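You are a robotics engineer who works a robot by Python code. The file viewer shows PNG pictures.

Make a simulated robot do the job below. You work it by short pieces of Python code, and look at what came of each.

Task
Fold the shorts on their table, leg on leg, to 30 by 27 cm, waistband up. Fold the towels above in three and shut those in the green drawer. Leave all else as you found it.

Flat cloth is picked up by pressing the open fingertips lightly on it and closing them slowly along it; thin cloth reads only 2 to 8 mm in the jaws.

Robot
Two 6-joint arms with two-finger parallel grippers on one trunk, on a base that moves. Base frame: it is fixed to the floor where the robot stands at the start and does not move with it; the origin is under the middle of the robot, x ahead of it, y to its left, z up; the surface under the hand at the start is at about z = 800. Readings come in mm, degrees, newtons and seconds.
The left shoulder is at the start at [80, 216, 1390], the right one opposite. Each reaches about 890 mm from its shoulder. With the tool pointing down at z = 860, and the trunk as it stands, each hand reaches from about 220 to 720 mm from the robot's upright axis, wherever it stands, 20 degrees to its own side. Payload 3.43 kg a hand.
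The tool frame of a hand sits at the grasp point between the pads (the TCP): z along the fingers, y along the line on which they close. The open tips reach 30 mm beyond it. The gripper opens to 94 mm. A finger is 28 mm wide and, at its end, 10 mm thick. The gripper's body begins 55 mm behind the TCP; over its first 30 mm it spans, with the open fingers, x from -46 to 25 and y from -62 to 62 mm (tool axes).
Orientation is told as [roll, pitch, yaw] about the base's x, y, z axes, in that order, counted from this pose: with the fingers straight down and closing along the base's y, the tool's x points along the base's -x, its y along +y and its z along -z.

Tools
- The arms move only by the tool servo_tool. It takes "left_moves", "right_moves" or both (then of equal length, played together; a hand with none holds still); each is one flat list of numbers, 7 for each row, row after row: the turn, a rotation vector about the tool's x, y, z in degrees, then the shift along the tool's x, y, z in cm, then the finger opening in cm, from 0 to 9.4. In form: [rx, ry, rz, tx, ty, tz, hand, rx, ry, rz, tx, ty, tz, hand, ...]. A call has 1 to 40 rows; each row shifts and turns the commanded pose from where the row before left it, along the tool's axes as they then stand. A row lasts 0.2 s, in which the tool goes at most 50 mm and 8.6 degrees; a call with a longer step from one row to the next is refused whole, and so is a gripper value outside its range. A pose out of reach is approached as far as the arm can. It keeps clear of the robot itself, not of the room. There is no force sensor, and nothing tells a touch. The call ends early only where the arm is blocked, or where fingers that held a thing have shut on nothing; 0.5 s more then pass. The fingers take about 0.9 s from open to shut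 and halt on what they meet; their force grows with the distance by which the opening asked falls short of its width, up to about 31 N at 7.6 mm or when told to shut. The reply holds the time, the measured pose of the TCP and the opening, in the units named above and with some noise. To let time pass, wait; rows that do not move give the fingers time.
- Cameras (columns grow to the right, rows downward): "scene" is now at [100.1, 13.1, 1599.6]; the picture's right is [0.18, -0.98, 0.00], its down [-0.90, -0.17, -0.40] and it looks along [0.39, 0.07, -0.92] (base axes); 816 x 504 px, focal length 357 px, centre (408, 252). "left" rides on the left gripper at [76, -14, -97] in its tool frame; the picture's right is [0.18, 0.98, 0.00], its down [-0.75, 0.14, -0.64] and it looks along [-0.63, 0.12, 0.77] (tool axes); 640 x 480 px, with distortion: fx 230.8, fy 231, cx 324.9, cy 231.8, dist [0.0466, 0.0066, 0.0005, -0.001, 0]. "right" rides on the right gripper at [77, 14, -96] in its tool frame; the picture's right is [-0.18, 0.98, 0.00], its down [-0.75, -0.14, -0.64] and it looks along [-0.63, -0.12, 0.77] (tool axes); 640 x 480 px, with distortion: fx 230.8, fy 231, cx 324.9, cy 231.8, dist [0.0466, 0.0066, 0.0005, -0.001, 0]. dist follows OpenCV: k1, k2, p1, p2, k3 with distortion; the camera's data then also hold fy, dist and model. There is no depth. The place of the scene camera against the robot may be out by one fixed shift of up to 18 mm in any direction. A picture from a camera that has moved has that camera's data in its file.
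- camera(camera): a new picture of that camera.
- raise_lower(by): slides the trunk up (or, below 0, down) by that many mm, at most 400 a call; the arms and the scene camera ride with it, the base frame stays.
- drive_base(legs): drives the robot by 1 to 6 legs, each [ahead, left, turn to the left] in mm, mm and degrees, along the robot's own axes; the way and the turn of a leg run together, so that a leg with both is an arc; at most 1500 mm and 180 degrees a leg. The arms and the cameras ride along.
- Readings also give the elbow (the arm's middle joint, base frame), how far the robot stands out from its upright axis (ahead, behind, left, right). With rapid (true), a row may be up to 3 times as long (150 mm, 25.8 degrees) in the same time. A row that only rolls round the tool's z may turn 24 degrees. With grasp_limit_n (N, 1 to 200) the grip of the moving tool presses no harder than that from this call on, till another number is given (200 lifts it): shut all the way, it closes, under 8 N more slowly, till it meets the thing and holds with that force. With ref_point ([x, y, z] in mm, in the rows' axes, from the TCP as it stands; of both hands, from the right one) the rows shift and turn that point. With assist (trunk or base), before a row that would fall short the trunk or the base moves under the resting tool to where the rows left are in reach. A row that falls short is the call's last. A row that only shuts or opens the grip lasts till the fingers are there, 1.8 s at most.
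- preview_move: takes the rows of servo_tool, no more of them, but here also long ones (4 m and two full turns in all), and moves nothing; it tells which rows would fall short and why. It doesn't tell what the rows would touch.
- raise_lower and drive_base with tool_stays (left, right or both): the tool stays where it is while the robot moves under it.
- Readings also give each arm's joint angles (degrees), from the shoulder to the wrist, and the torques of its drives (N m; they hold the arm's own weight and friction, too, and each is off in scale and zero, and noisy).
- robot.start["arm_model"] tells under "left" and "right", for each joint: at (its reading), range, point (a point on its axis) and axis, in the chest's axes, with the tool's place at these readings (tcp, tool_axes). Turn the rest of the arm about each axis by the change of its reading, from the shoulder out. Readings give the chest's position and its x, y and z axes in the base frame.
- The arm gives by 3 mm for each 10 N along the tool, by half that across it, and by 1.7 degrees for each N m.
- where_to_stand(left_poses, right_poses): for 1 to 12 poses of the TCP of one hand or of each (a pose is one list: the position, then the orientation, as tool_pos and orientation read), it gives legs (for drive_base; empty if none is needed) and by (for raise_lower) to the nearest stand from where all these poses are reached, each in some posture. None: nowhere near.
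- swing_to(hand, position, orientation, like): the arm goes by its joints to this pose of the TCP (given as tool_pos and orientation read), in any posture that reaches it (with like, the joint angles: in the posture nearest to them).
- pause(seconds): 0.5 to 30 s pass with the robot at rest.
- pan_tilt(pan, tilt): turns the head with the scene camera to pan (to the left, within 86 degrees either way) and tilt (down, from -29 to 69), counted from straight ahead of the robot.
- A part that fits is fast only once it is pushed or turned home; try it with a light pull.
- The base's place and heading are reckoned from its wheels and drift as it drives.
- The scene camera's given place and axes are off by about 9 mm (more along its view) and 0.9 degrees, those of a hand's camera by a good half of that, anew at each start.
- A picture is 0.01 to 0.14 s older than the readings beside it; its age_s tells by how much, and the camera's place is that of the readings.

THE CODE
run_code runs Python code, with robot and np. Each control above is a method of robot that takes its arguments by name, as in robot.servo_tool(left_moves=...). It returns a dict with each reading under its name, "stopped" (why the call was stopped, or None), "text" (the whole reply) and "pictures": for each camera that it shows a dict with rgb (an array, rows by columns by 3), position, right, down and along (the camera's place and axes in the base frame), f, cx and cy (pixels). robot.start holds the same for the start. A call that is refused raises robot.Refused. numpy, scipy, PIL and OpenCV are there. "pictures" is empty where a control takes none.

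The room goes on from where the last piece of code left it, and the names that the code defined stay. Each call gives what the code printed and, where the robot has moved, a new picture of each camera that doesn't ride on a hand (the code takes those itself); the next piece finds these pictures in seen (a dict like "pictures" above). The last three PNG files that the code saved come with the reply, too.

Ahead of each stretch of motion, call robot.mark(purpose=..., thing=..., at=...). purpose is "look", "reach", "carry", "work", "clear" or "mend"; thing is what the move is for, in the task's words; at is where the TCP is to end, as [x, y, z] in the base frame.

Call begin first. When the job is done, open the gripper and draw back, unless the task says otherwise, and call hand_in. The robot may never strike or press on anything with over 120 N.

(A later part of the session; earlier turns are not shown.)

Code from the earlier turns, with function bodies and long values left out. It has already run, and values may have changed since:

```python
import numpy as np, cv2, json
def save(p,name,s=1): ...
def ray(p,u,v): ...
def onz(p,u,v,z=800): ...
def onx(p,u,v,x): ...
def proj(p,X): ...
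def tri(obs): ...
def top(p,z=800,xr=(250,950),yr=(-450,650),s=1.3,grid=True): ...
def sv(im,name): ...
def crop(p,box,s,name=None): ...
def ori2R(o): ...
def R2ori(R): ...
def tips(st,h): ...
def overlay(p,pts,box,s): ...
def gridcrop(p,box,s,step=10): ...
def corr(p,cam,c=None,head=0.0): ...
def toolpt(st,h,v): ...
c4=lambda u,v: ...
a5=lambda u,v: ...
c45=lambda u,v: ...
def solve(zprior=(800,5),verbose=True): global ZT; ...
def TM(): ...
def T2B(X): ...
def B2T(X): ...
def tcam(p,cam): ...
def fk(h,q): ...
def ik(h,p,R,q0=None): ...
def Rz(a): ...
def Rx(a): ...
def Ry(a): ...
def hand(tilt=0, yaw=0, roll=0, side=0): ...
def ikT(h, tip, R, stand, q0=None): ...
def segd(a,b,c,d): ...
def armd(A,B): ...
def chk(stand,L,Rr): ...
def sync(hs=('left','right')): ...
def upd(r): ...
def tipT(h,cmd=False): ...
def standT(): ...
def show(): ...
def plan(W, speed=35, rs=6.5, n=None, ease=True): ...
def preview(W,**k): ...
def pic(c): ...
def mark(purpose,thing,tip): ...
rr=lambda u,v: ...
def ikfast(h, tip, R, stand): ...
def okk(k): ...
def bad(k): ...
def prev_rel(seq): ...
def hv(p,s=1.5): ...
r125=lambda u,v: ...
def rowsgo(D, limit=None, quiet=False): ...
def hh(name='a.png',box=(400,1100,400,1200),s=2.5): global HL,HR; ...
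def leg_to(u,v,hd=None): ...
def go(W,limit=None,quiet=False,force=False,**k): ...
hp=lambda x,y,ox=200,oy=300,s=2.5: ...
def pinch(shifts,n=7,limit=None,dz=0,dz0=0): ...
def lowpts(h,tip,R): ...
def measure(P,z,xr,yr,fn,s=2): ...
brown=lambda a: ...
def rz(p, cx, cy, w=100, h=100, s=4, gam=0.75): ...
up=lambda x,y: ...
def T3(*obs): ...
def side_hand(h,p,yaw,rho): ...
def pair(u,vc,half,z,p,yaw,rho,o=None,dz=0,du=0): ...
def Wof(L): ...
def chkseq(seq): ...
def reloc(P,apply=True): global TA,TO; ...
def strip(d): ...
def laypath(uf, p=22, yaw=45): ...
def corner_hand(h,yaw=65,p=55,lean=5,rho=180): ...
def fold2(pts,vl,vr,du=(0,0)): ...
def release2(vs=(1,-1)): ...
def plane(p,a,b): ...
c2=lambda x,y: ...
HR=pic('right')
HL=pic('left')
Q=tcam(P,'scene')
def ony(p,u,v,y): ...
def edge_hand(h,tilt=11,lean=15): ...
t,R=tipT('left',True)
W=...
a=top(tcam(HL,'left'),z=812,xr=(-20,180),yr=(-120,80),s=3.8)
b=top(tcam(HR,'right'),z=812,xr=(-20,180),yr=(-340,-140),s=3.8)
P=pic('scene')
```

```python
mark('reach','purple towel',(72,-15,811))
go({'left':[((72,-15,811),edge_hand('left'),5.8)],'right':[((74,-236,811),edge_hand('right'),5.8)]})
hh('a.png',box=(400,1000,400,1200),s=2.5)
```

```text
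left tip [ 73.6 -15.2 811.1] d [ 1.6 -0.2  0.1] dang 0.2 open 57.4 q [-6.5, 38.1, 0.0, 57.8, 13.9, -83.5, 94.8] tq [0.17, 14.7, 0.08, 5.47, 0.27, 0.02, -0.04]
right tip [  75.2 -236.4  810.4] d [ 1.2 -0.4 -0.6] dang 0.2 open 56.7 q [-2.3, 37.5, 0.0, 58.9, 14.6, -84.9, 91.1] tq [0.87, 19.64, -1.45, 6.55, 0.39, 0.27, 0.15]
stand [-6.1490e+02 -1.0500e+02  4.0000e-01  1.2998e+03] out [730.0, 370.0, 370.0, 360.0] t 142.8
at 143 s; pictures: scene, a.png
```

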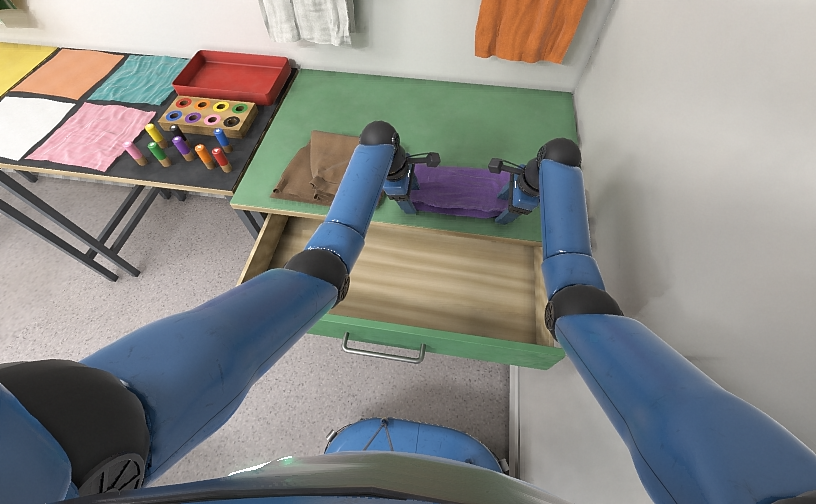

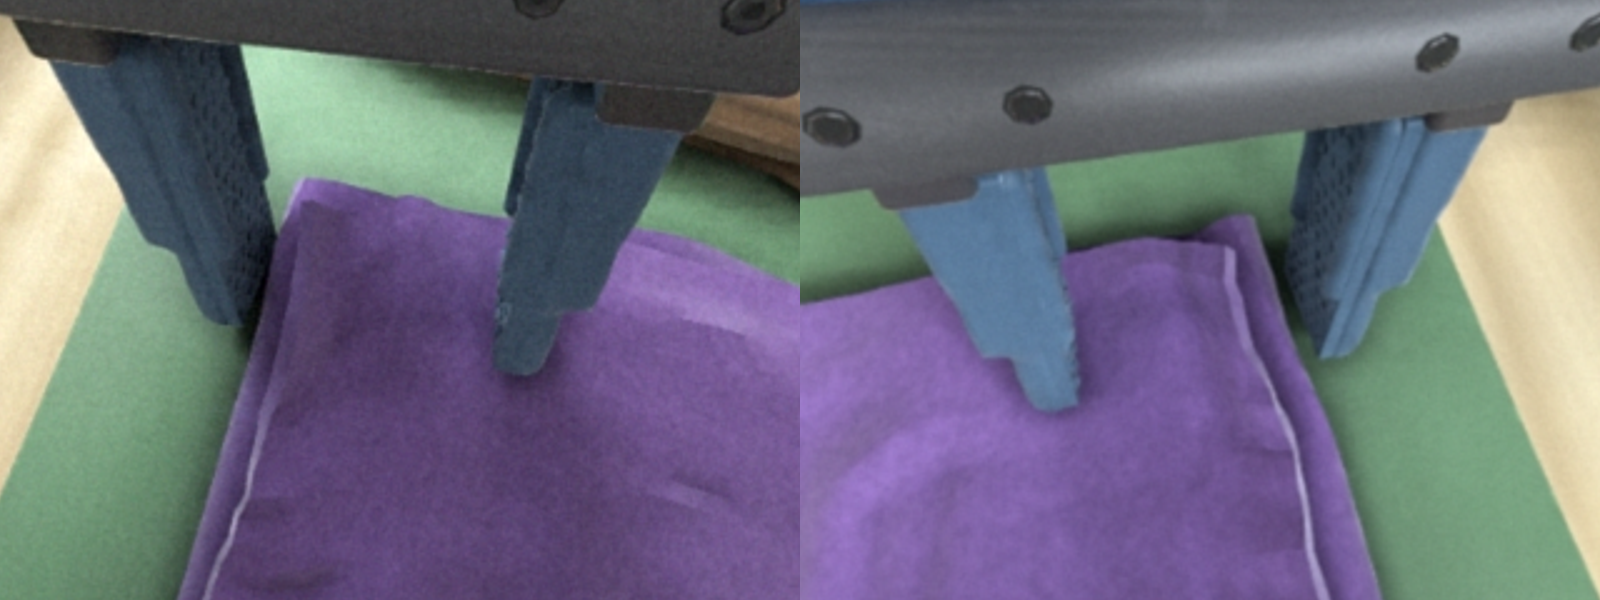

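```python
pinch({'left':(13,0,0),'right':(13,0,0)},n=6,dz=-4,dz0=-0.5)
hh('a.png',box=(400,1000,400,1200),s=2.5)
```

```text
left tip [ 85.8 -16.  811.1] d [ 0.8 -1.   4.6] dang 0.7 open 10.8 q [-6.4, 40.9, 0.0, 52.5, 14.2, -80.6, 93.8] tq [0.66, 11.63, -0.05, 3.12, -0.22, -0.35, 0.03]
right tip [  87.5 -235.8  810.3] d [0.5 0.2 3.8] dang 0.6 open 9.9 q [-2.1, 40.4, 0.0, 53.3, 15.1, -82.1, 90.2] tq [1.6, 17.43, -1.35, 4.23, -0.12, 0.38, 0.14]
stand [-6.1490e+02 -1.0500e+02  4.0000e-01  1.2998e+03] out [740.0, 370.0, 370.0, 360.0] t 146.0
at 146 s; pictures: scene, a.png
```

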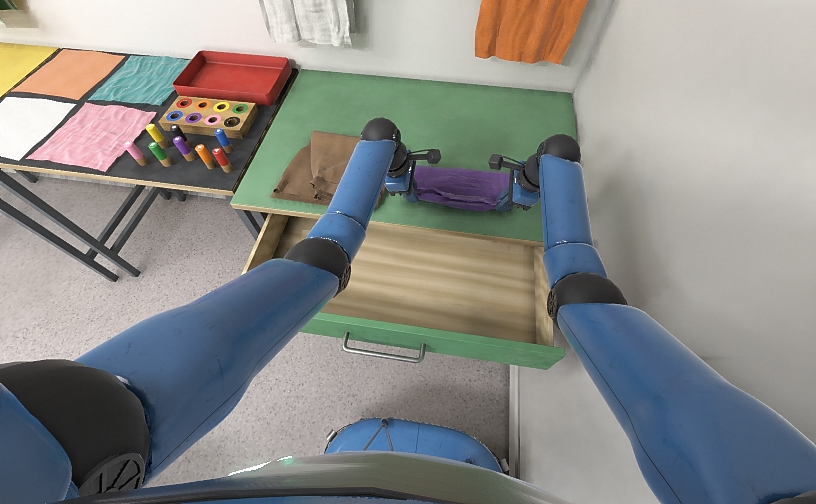

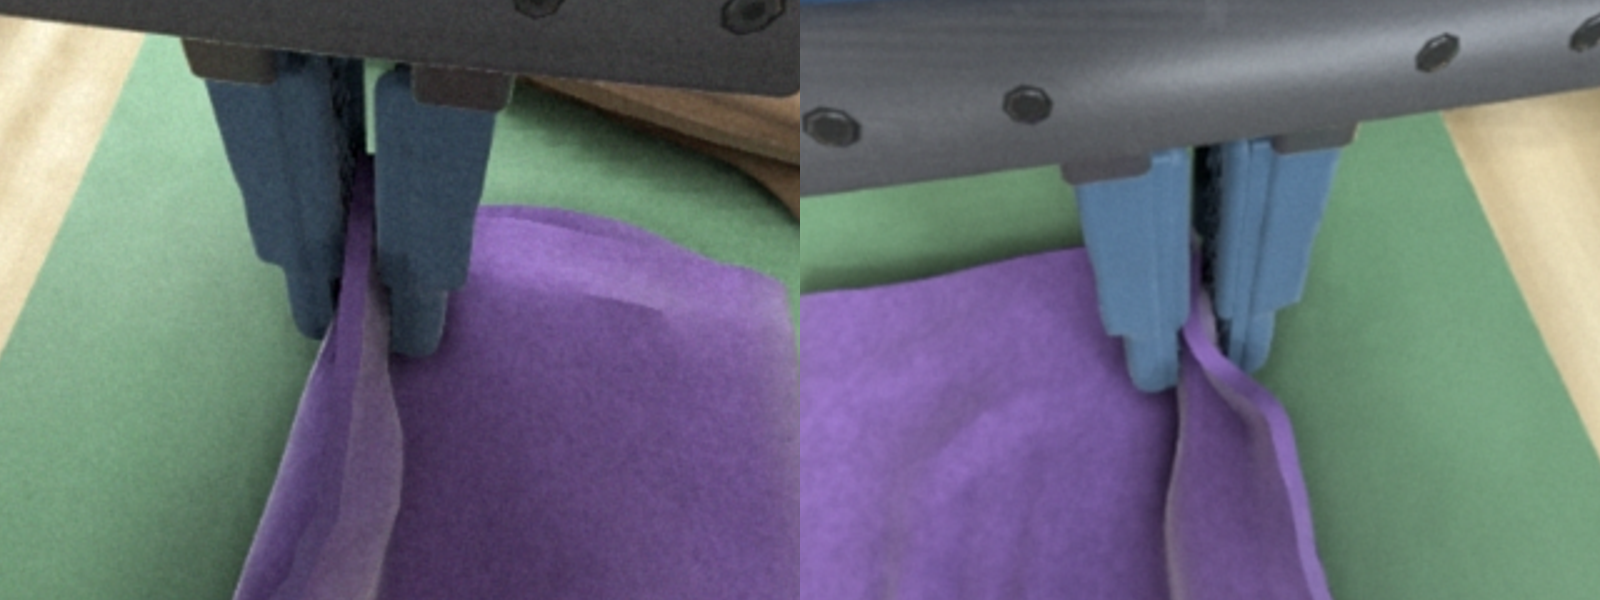

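```python
def ep(u,vc,z,half=110.5,tilt=11,lean=15,o=None,du=0):
    return {'left':((u+du,vc+half,z),edge_hand('left',tilt,lean),o),'right':((u-du,vc-half,z),edge_hand('right',tilt,lean),o)}
path=[ep(98,-125,865),ep(112,-125,935),ep(85,-122,968),ep(5,-100,968),ep(-32,30,945),ep(-34,150,860)]
preview(Wof(path))
preview(Wof(path+[ep(-30,150,795),ep(-85,150,745),ep(-147,150,672)]))
st=standT()
chkseq([(st,p) for p in path+[ep(-30,150,795),ep(-85,150,745),ep(-147,150,672)]])
```

```text
17 rows: left hand would fall short: row 9, 10, 11 (row 9: joint 5 at its end (1 is at the shoulder); short by 27.0 mm and 0.0 degrees; another posture of the arm reaches the last pose; with assist the robot looks for a place from which the rows are in reach)
right hand would fall short: row 9 (row 9: joint 5 at its end (1 is at the shoulder); short by 18.0 mm and 0.0 degrees; the last pose is in reach with the trunk moved by 100.0 mm; with assist the robot looks for a place from which the rows are in reach)
24 rows: left hand would fall short: row 9, 10, 11 (row 9: joint 5 at its end (1 is at the shoulder); short by 24.0 mm and 0.0 degrees; another posture of the arm reaches the last pose; with assist the robot looks for a place from which the rows are in reach)
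right hand would fall short: row 9 (row 9: joint 5 at its end (1 is at the shoulder); short by 13.0 mm and 0.0 degrees; another posture of the arm reaches the last pose; with assist the robot looks for a place from which the rows are in reach)
l [-7, 43, 58, 14, -89, 96] e0 el[-262, 81, 1062] wr[55, 46, 1088] | r [-2, 42, 60, 15, -91, 93] e0 el[-263, -309, 1056] wr[55, -296, 1088]
l [-6, 49, 60, 14, -96, 98] e0 el[-242, 79, 1089] wr[69, 46, 1158] | r [-2, 47, 63, 15, -98, 94] e0 el[-242, -309, 1082] wr[69, -296, 1158]
l [-6, 46, 73, 14, -105, 100] e0 el[-254, 81, 1073] wr[42, 49, 1191] | r [-2, 45, 75, 15, -107, 97] e0 el[-253, -307, 1068] wr[42, -293, 1191]
l [-5, 33, 96, 16, -114, 102] e8 el[-311, 93, 1015] wr[-41, 72, 1185] | r [-5, 32, 97, 16, -114, 103] e8 el[-310, -298, 1013] wr[-41, -272, 1185]
l [11, 25, 103, 20, -114, 88] e21 el[-353, 148, 987] wr[-85, 201, 1153] | r [-21, 31, 96, 11, -111, 115] e0 el[-333, -242, 1007] wr[-75, -141, 1168]
l [24, 27, 86, 19, -108, 71] e0 el[-357, 193, 994] wr[-77, 321, 1083] | r [-33, 34, 74, 7, -91, 123] e0 el[-339, -193, 1019] wr[-77, -21, 1083]
l [24, 26, 76, 18, -98, 67] e0 el[-363, 190, 989] wr[-73, 321, 1018] | r [-33, 33, 64, 7, -80, 121] e0 el[-342, -195, 1017] wr[-73, -21, 1018]
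l [27, 17, 81, 18, -94, 63] e0 el[-413, 175, 964] wr[-128, 321, 968] | r [-36, 25, 69, 6, -76, 124] e0 el[-385, -211, 986] wr[-128, -21, 968]
l [31, 8, 79, 19, -86, 56] e0 el[-460, 158, 947] wr[-190, 321, 895] | r [-41, 17, 67, 5, -66, 128] e0 el[-426, -226, 965] wr[-190, -21, 895]
at 146 s; pictures: scene
```

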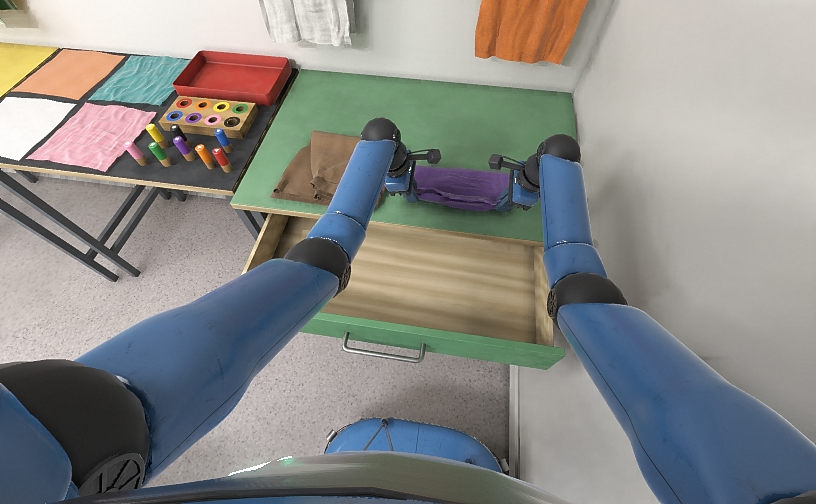

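```python
path=[ep(98,-125,865,tilt=13),ep(112,-125,935,tilt=20),ep(85,-122,965,tilt=26),ep(5,-100,960,tilt=30),ep(-30,30,930,tilt=28),ep(-32,150,850,tilt=16)]
mark('carry','purple towel',(-32,260,850))
go(Wof(path),speed=30)
hh('a.png',box=(300,1200,300,1300),s=2.5)
```

```text
left tip [-31.  260.2 849.2] d [ 1.  -0.3 -0.8] dang 0.2 open 9.9 q [25.2, 24.4, 0.0, 87.2, 20.8, -102.6, 68.6] tq [0.44, 12.89, 0.19, 6.61, 0.19, 0.16, 0.03]
right tip [-31.   39.6 849.7] d [ 1.   0.1 -0.3] dang 0.2 open 9.0 q [-34.0, 31.5, 0.0, 75.5, 3.5, -85.4, 122.6] tq [0.72, 18.02, -1.39, 6.75, 0.09, 0.39, 0.2]
stand [-6.1500e+02 -1.0480e+02  4.0000e-01  1.2998e+03] out [610.0, 370.0, 480.0, 360.0] t 150.5
at 151 s; pictures: scene, a.png
```

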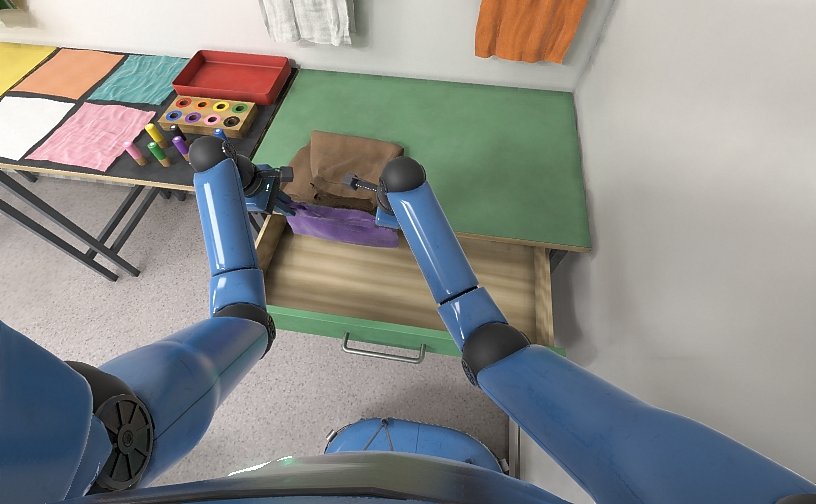

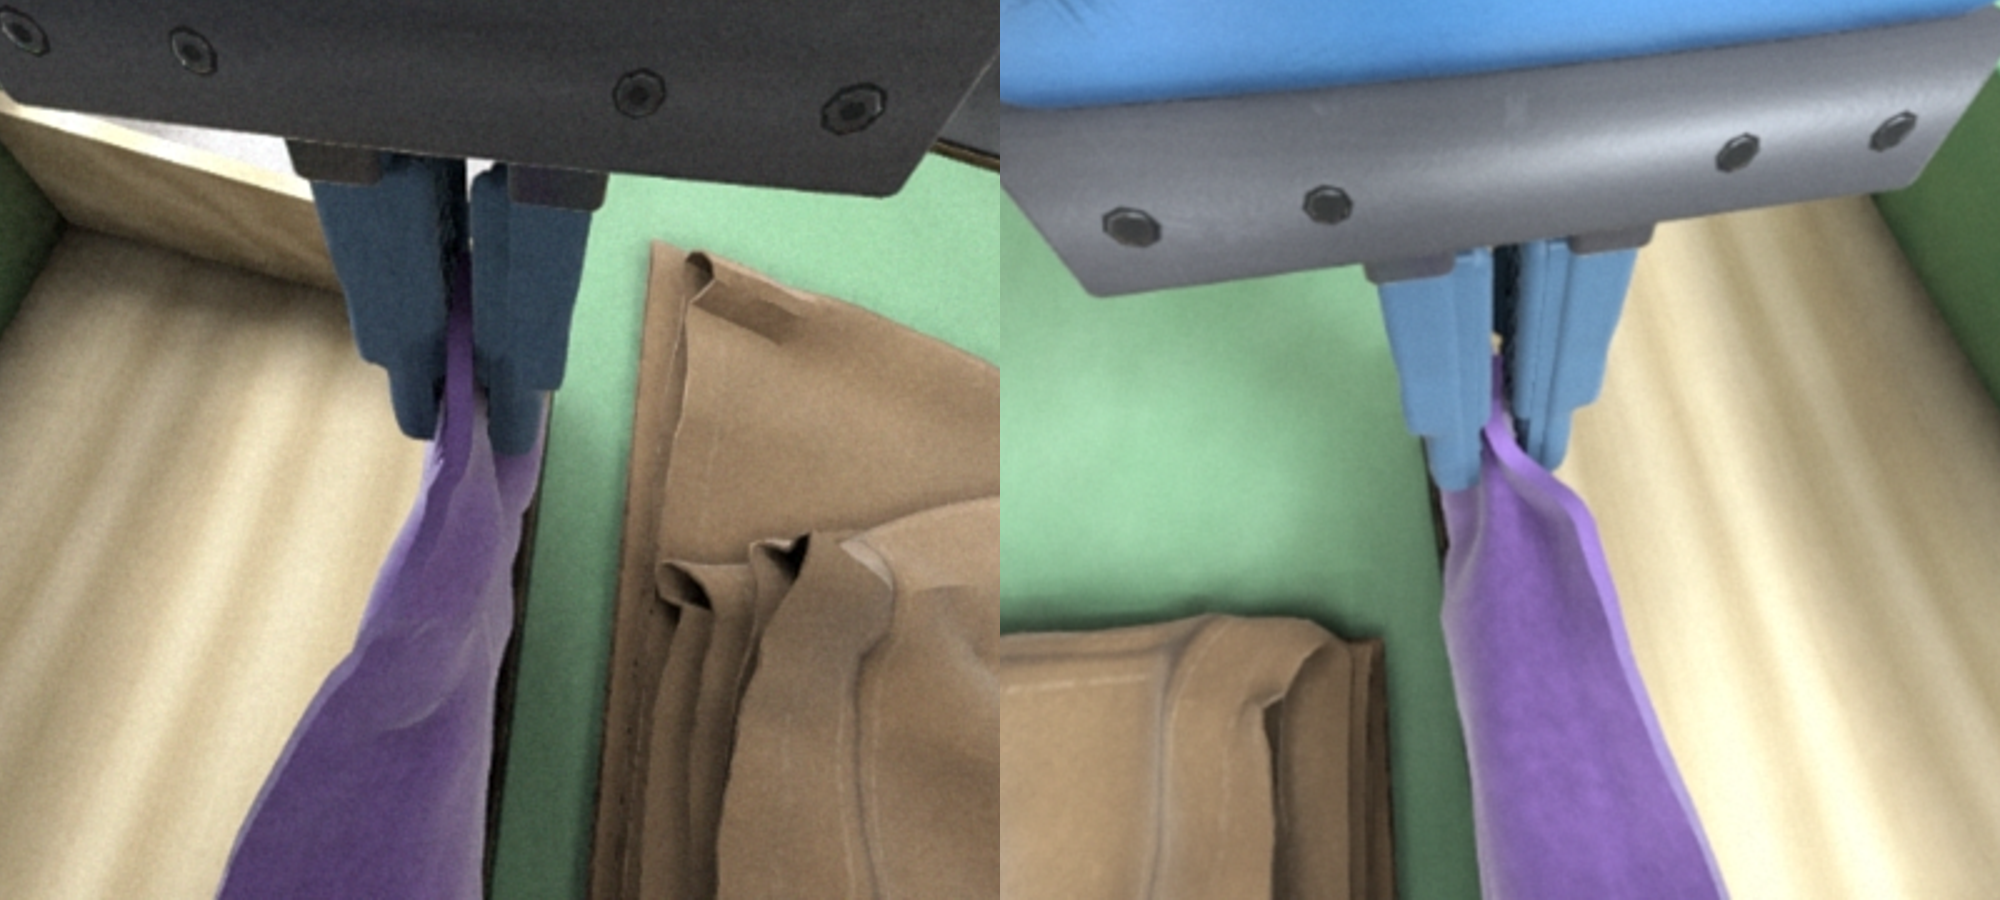

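```python
P=pic('scene');hh('a.png',box=(0,1600,0,1200),s=1.5)
sv(gridcrop(P,(230,150,430,290),6,step=20),'b.png')
```

```text
at 152 s; pictures: a.png, b.png
```

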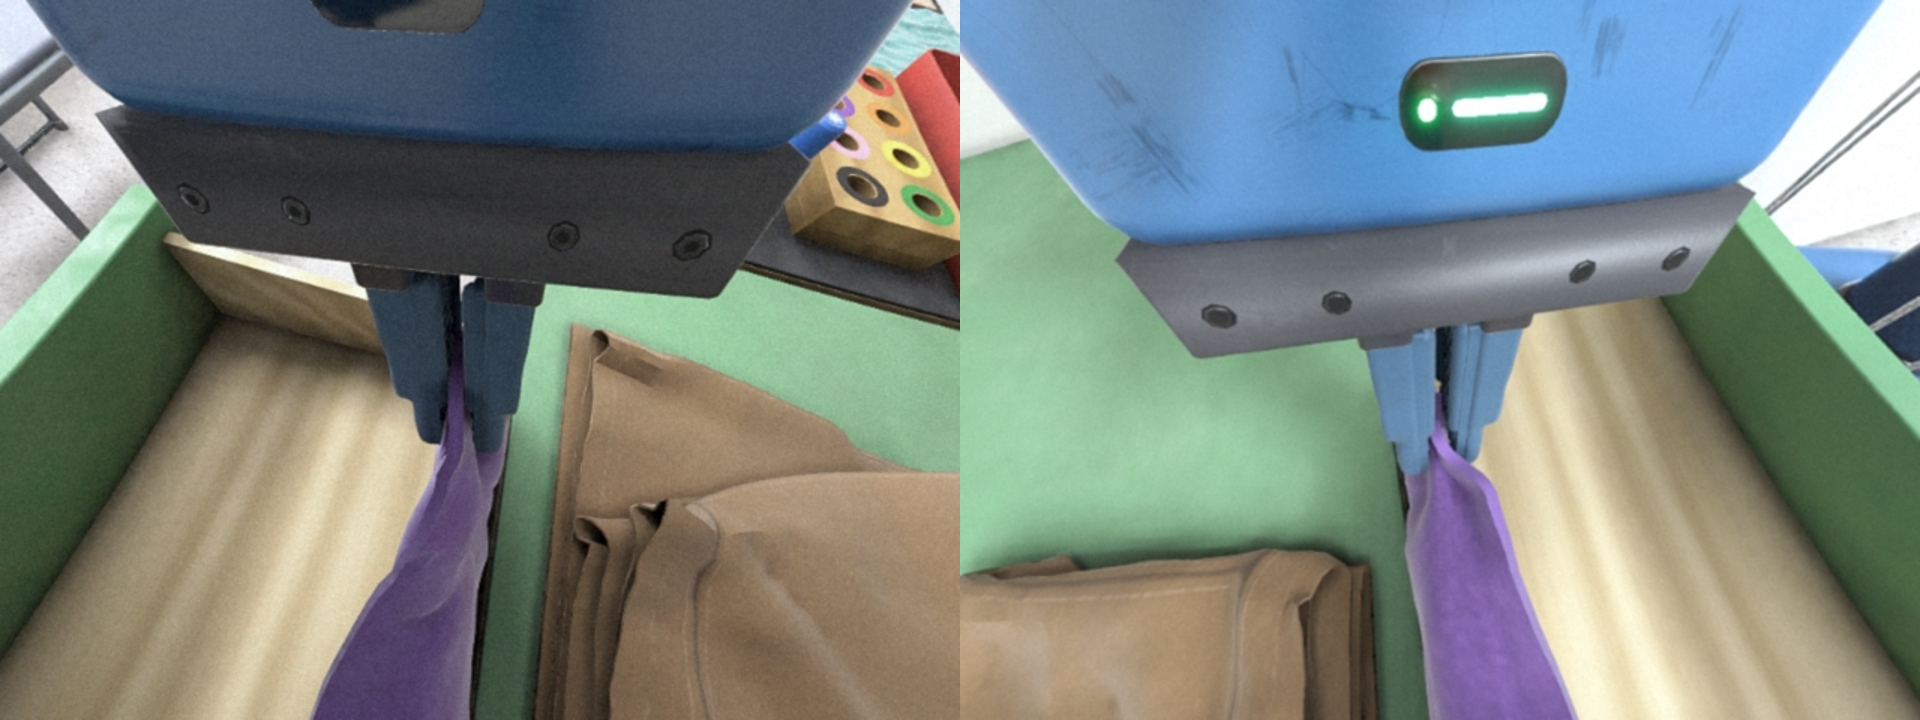

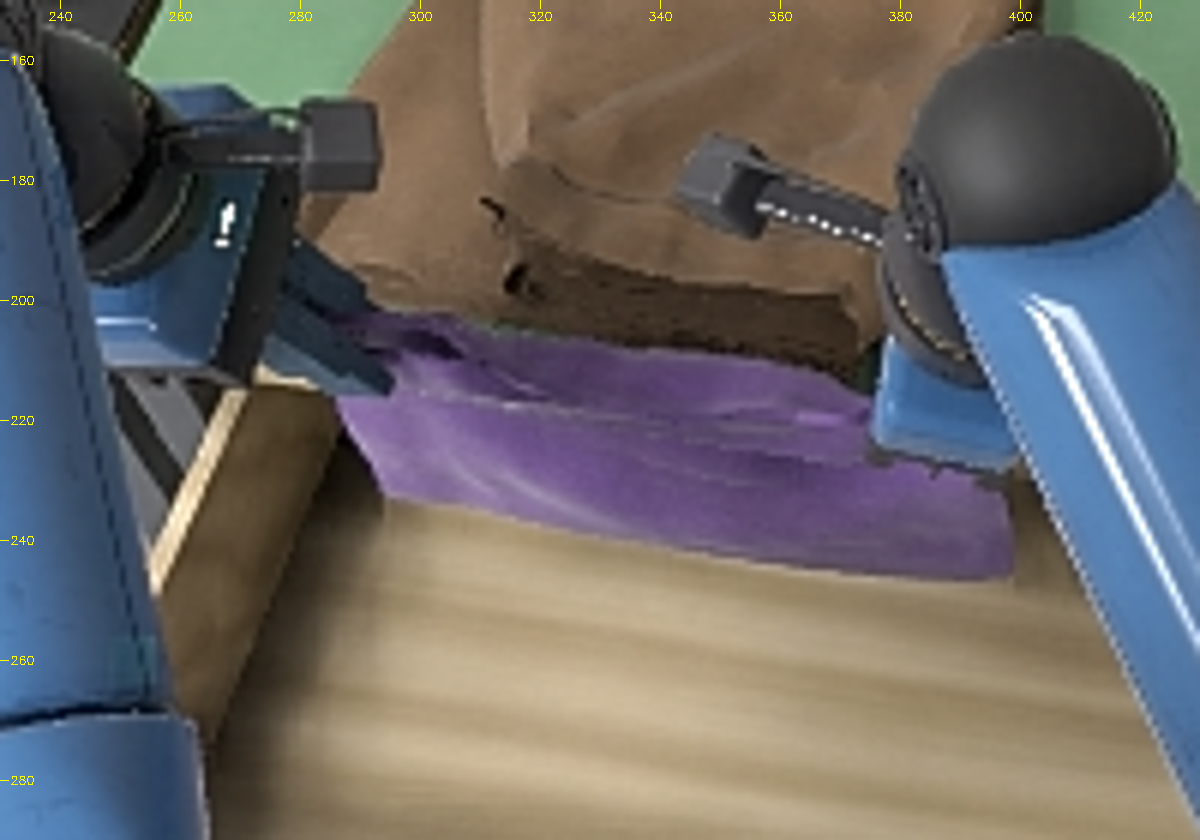

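```python
path=[ep(-40,150,800,tilt=15),ep(-54,150,772,tilt=14),ep(-92,150,742,tilt=12),ep(-130,150,708,tilt=10),ep(-152,150,680,tilt=8)]
mark('carry','purple towel',(-152,260,680))
go(Wof(path),speed=22)
P=pic('scene');hh('a.png',box=(0,1600,0,1200),s=1.5)
sv(top(tcam(P,'scene'),z=672,xr=(-300,100),yr=(-100,400),s=2),'b.png')
```

```text
left tip [-151.3  259.7  679.8] d [ 0.7 -0.8 -0.2] dang 0.3 open 9.9 q [30.5, 9.9, 0.0, 78.7, 17.0, -89.9, 57.9] tq [0.47, 7.91, -0.13, 5.66, 0.07, -0.23, 0.07]
right tip [-151.2   39.8  679.6] d [ 0.8  0.3 -0.4] dang 0.4 open 9.0 q [-40.1, 18.8, 0.0, 66.3, 6.9, -69.2, 128.0] tq [0.97, 14.79, -1.39, 6.01, 0.22, 0.02, 0.17]
stand [-6.1490e+02 -1.0500e+02  4.0000e-01  1.2999e+03] out [510.0, 370.0, 490.0, 360.0] t 155.0
at 155 s; pictures: scene, a.png, b.png
```

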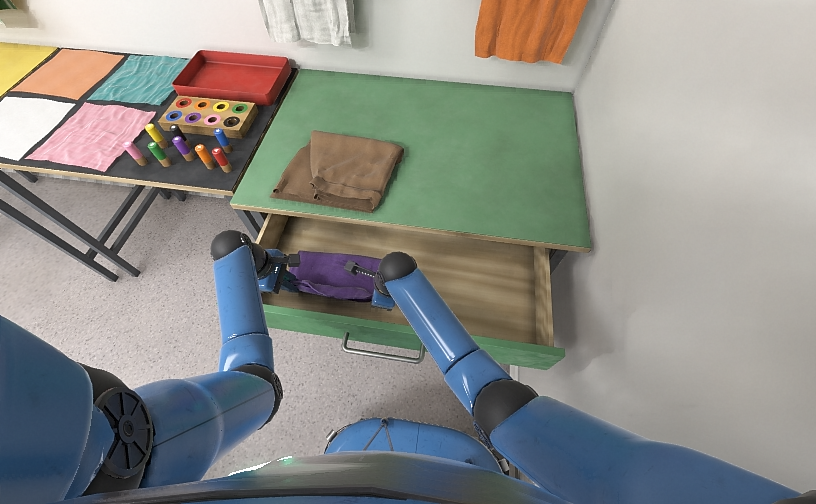

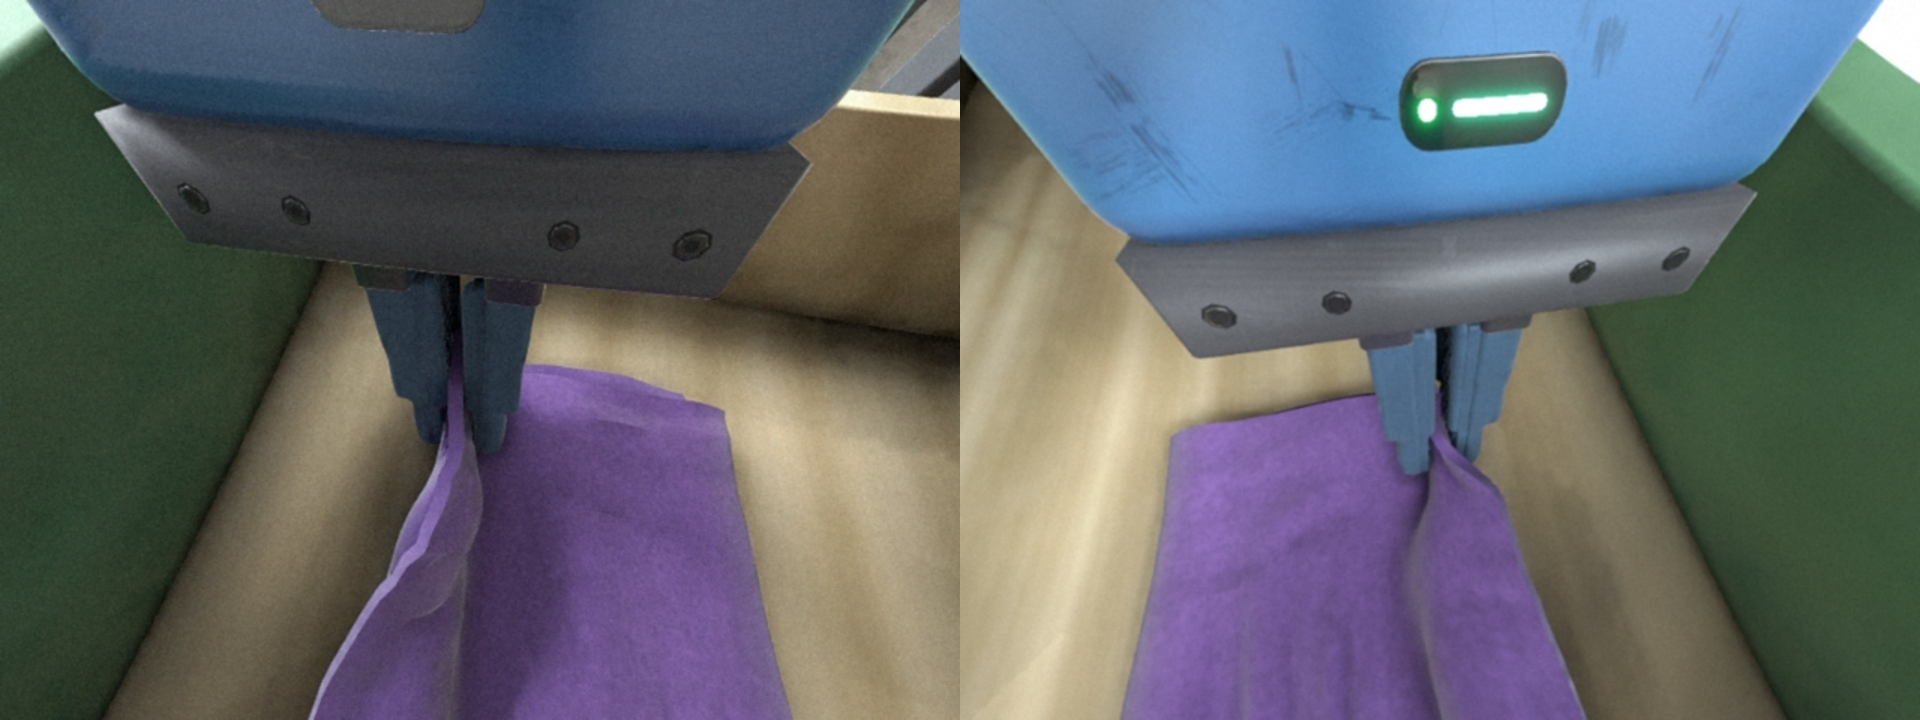

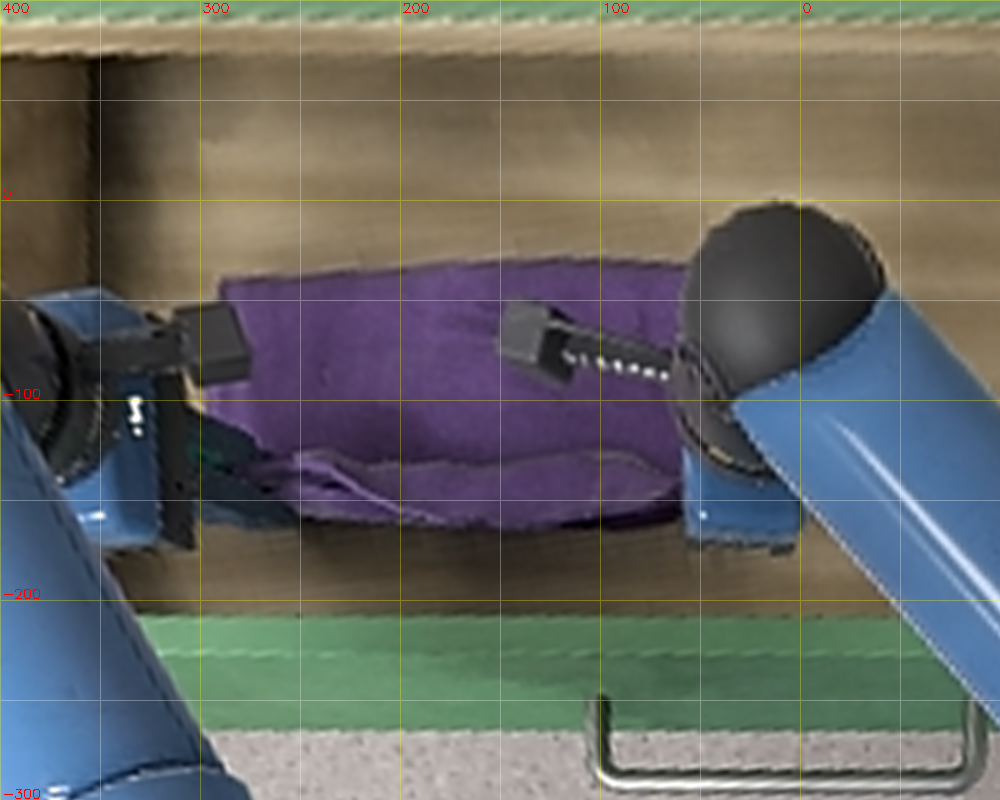

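```python
mark('clear','purple towel',(-160,262,730))
path=[ep(-155,150,679,tilt=7,o=2.2),ep(-159,150,679,tilt=6,o=3.8),ep(-162,150,680,tilt=5,o=5.4),ep(-162,150,681,tilt=5,o=5.8),ep(-163,150,684,tilt=5,o=5.8),ep(-164,150,694,tilt=5,o=5.8),ep(-165,150,710,tilt=5,o=5.8),ep(-165,150,728,tilt=5,o=5.8)]
rowsgo(Wof(path))
P=pic('scene');hh('a.png',box=(0,1600,0,1200),s=1.5)
sv(top(tcam(P,'scene'),z=672,xr=(-300,100),yr=(-100,400),s=2),'b.png')
```

```text
left tip [-164.5  260.2  727.8] d [ 0.5 -0.3 -0.2] dang 0.2 open 58.0 q [30.5, 9.0, 0.0, 88.8, 15.5, -101.0, 61.0] tq [0.6, 9.13, -0.2, 6.31, 0.49, -0.12, -0.01]
right tip [-164.5   40.1  728. ] d [ 0.5  0.6 -0. ] dang 0.4 open 58.6 q [-40.2, 17.4, 0.0, 77.3, 8.4, -80.9, 129.7] tq [0.69, 14.5, -1.46, 6.62, 0.3, 0.29, 0.18]
stand [-6.1500e+02 -1.0490e+02  4.0000e-01  1.2998e+03] out [500.0, 370.0, 480.0, 360.0] t 157.1
at 157 s; pictures: scene, a.png, b.png
```

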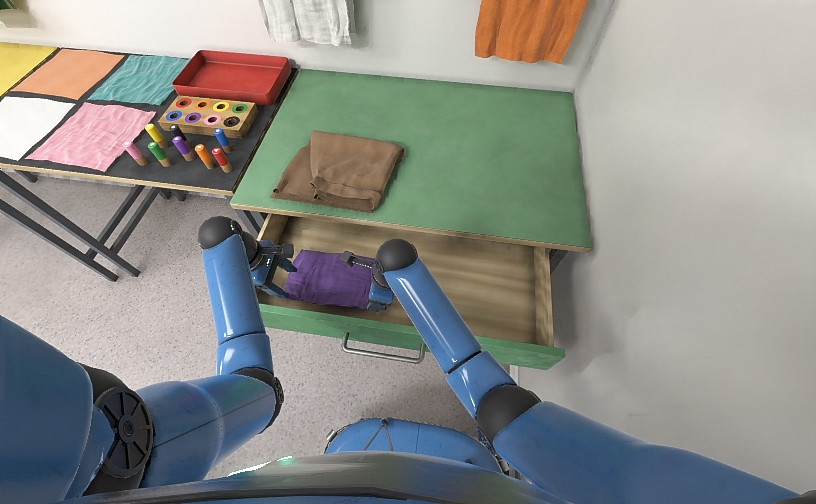

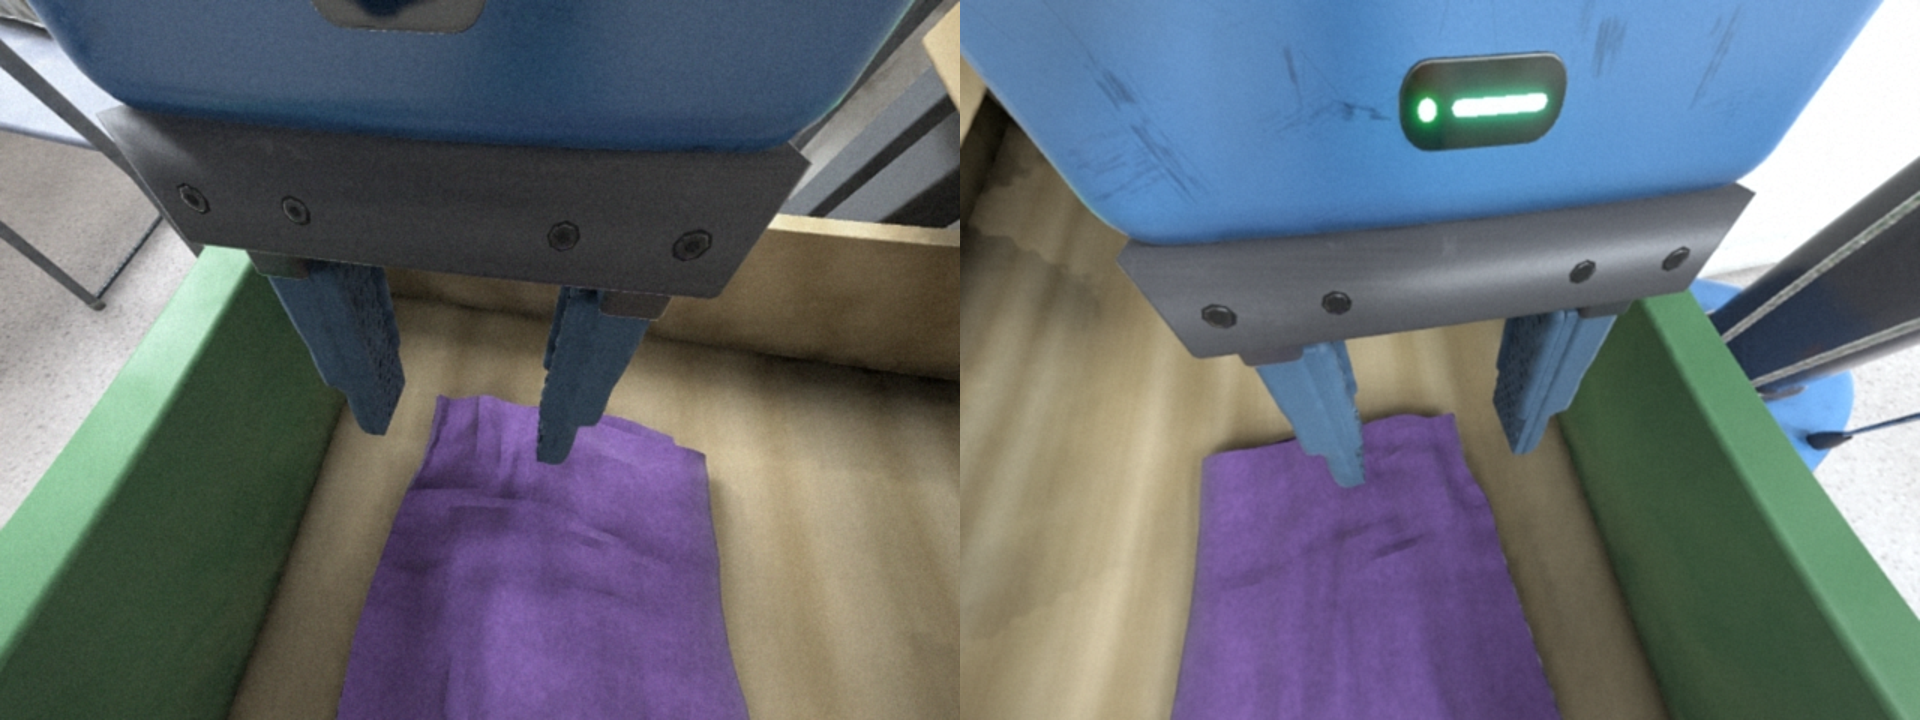

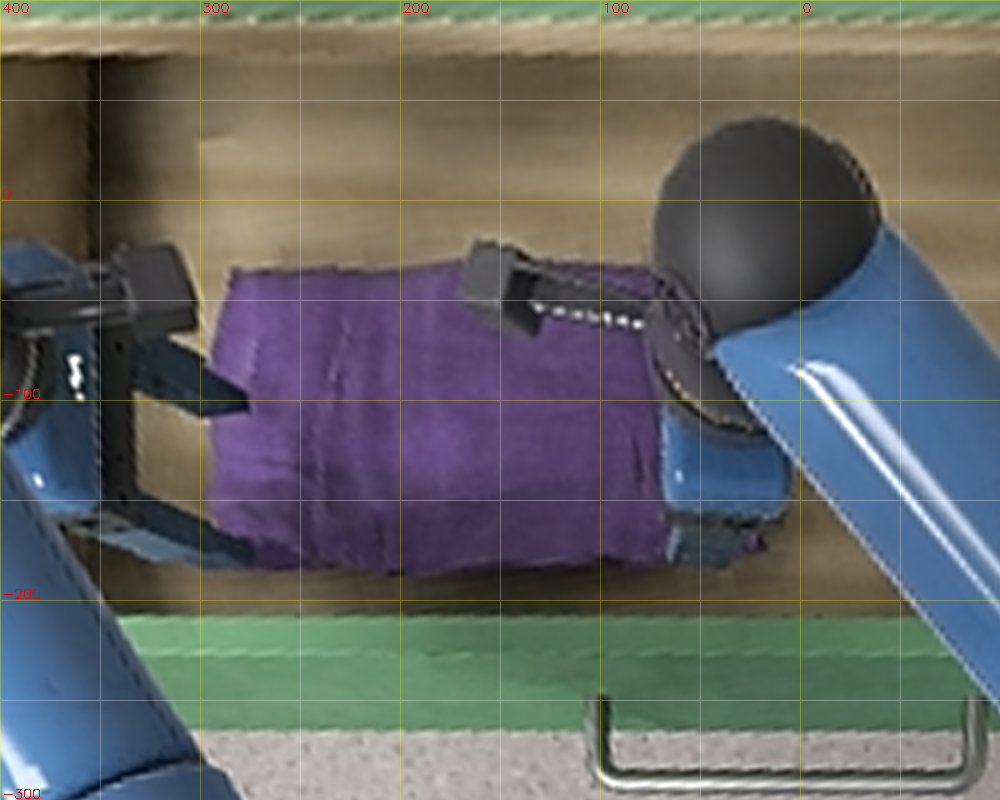

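```python
P=pic('scene');reloc(P,False)
sv(top(tcam(P,'scene'),z=709,xr=(-380,-180),yr=(-160,160),s=3),'b.png')
RH=side_hand('left',55,0,90);zh=RH[:,2];print(RH.round(2))
bar=np.array([-301,45,709.])
RW=side_hand('right',52,55,165)
RP=hand(88,42);print(RP.round(2))
WL=[((-172,250,800),edge_hand('left',16,12),4.5),((-235,190,835),edge_hand('left',26,7),3.4),((-315,90,805),RH,3.0),(bar-50*zh,RH,3.0)]
WR=[((-165,30,800),edge_hand('right',16,15),5.4),((-160,-30,860),side_hand('right',62,60,170),5),((-150,-100,905),side_hand('right',48,52,172),4.6),((-130,-150,940),side_hand('right',35,48,175),4.6)]
preview({'left':WL,'right':WR})
st=standT()
chkseq([(st,{'left':a,'right':b}) for a,b in zip(WL,WR)])
print(side_hand('right',2,48,10).round(2), hand(88,48).round(2))
```

```text
front n 83 du 0.1 dang 0.02 side n 112 dv -0.1 [-2.2  3.9]
[[-0.   -0.82  0.57]
 [-1.    0.    0.  ]
 [-0.   -0.57 -0.82]]
[[-0.03 -0.67  0.74]
 [-0.02  0.74  0.67]
 [-1.    0.   -0.03]]
14 rows: left hand would fall short: row 8, 9, 10, 11, 12, 13, 14 (row 8: the arm would meet the robot's body; short by 22.0 mm and 2.0 degrees; another posture of the arm reaches the last pose; with assist the robot looks for a place from which the rows are in reach)
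l [32, 1, 110, 19, -104, 62] e0 el[-498, 135, 939] wr[-235, 299, 1021] | r [-43, 11, 97, 0, -87, 131] e0 el[-455, -246, 952] wr[-228, -31, 1018]
l [28, -18, 133, 18, -95, 65] e0 el[-604, 75, 944] wr[-337, 219, 1045] | r [-31, 7, 113, 13, -94, 145] e0 el[-467, -279, 944] wr[-215, -126, 1067]
l [-14, -45, 138, -9, -59, 106] e0 el[-760, 166, 1017] wr[-450, 90, 997] | r [-18, -3, 126, 22, -87, 145] e0 el[-518, -315, 936] wr[-247, -224, 1080]
l [-43, -42, 127, -26, -61, 141] e0 el[-695, 257, 1006] wr[-465, 45, 942] | r [-5, -8, 130, 34, -78, 139] e0 el[-545, -321, 936] wr[-259, -293, 1075]
[[-0.15 -0.73  0.67]
 [ 0.09  0.66  0.74]
 [-0.98  0.17 -0.03]] [[-0.02 -0.74  0.67]
 [-0.03  0.67  0.74]
 [-1.    0.   -0.03]]
at 157 s; pictures: scene, b.png
```

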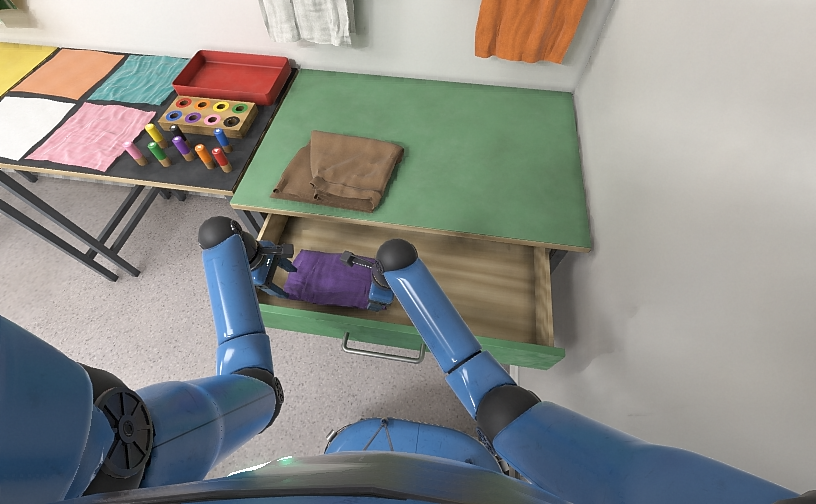

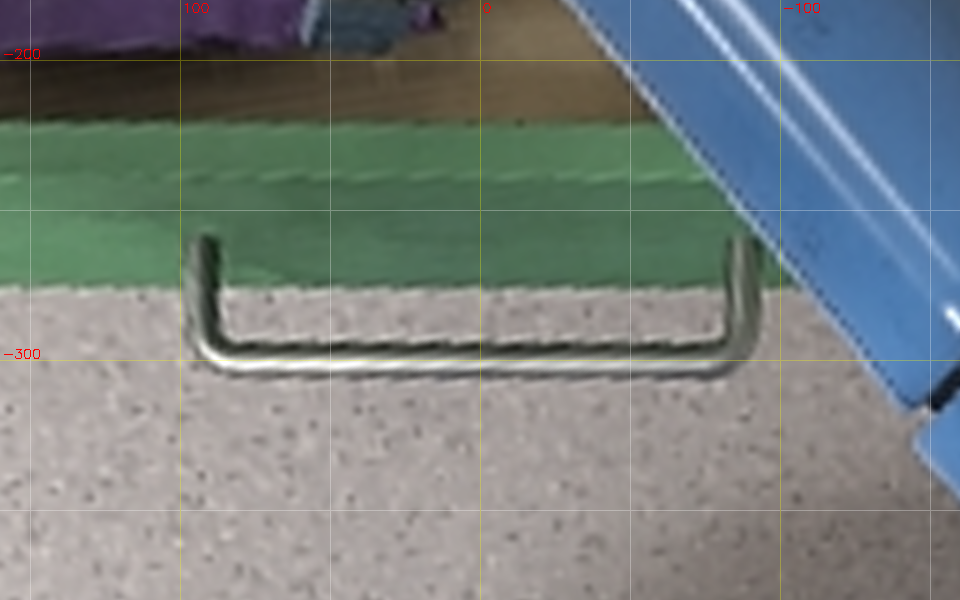

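```python
RH2=side_hand('left',70,0,90)
WL=[((-172,250,795),edge_hand('left',10,12),4.5),((-230,200,818),edge_hand('left',14,7),2.5),((-305,105,800),side_hand('left',73,0,90),0.6),((-322,68,750),RH2,0),((-320,66,698),RH2,0)]
WR=[((-165,30,795),edge_hand('right',14,15),5.4),((-155,-20,850),side_hand('right',64,62,170),5),((-135,-80,895),side_hand('right',50,54,165),4.6),((-110,-125,925),side_hand('right',38,48,155),4.6),((-90,-150,940),side_hand('right',30,45,145),4.6)]
preview({'left':WL,'right':WR})
st=standT()
chkseq([(st,{'left':a,'right':b}) for a,b in zip(WL,WR)])
```

```text
15 rows: every row is in reach
l [30, 5, 107, 16, -108, 64] e0 el[-480, 144, 942] wr[-212, 299, 1021] | r [-42, 12, 95, 2, -87, 131] e0 el[-451, -243, 954] wr[-220, -31, 1015]
l [25, -10, 126, 13, -106, 69] e0 el[-559, 101, 937] wr[-286, 229, 1044] | r [-32, 9, 109, 13, -94, 144] e0 el[-456, -271, 948] wr[-203, -111, 1061]
l [-3, -30, 137, -1, -90, 92] e0 el[-688, 117, 969] wr[-374, 105, 1025] | r [-20, 1, 121, 21, -87, 137] e0 el[-494, -305, 938] wr[-224, -202, 1075]
l [-18, -35, 130, -6, -76, 108] e0 el[-706, 166, 982] wr[-402, 68, 971] | r [-10, -3, 125, 29, -78, 123] e0 el[-519, -317, 936] wr[-234, -263, 1070]
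l [-19, -34, 120, -7, -67, 110] e0 el[-699, 165, 978] wr[-400, 66, 919] | r [-5, -5, 124, 36, -70, 108] e0 el[-528, -320, 936] wr[-234, -294, 1057]
at 157 s; pictures: scene
```

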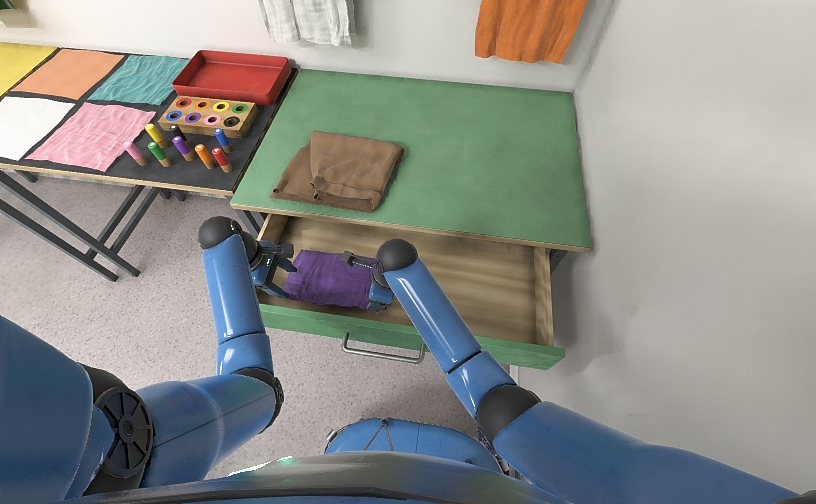

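```python
WL[2]=(WL[2][0],WL[2][1],0)
mark('reach','green drawer',(-320,66,698))
go({'left':WL,'right':WR},speed=33)
P=pic('scene');HL=pic('left');sv(hv(HL,1.6),'a.png')
sv(top(tcam(P,'scene'),z=672,xr=(-300,100),yr=(-100,400),s=2),'b.png')
```

```text
left tip [-320.3   66.   697.9] d [-0.3  0.  -0.1] dang 0.1 open 0.0 q [-17.6, -33.5, 0.0, 119.6, -6.4, -67.3, 108.8] tq [0.51, -3.39, 0.22, 7.22, 0.1, 0.26, -0.04]
right tip [ -89.2 -149.8  939.6] d [ 0.8  0.2 -0.4] dang 0.1 open 45.6 q [-5.1, -4.3, 0.0, 123.3, 35.9, -70.1, 108.7] tq [0.28, 8.46, -1.32, 6.77, 0.58, 0.92, 0.18]
stand [-6.1500e+02 -1.0490e+02  4.0000e-01  1.2998e+03] out [560.0, 370.0, 370.0, 360.0] t 160.5
at 160 s; pictures: scene, a.png, b.png
```

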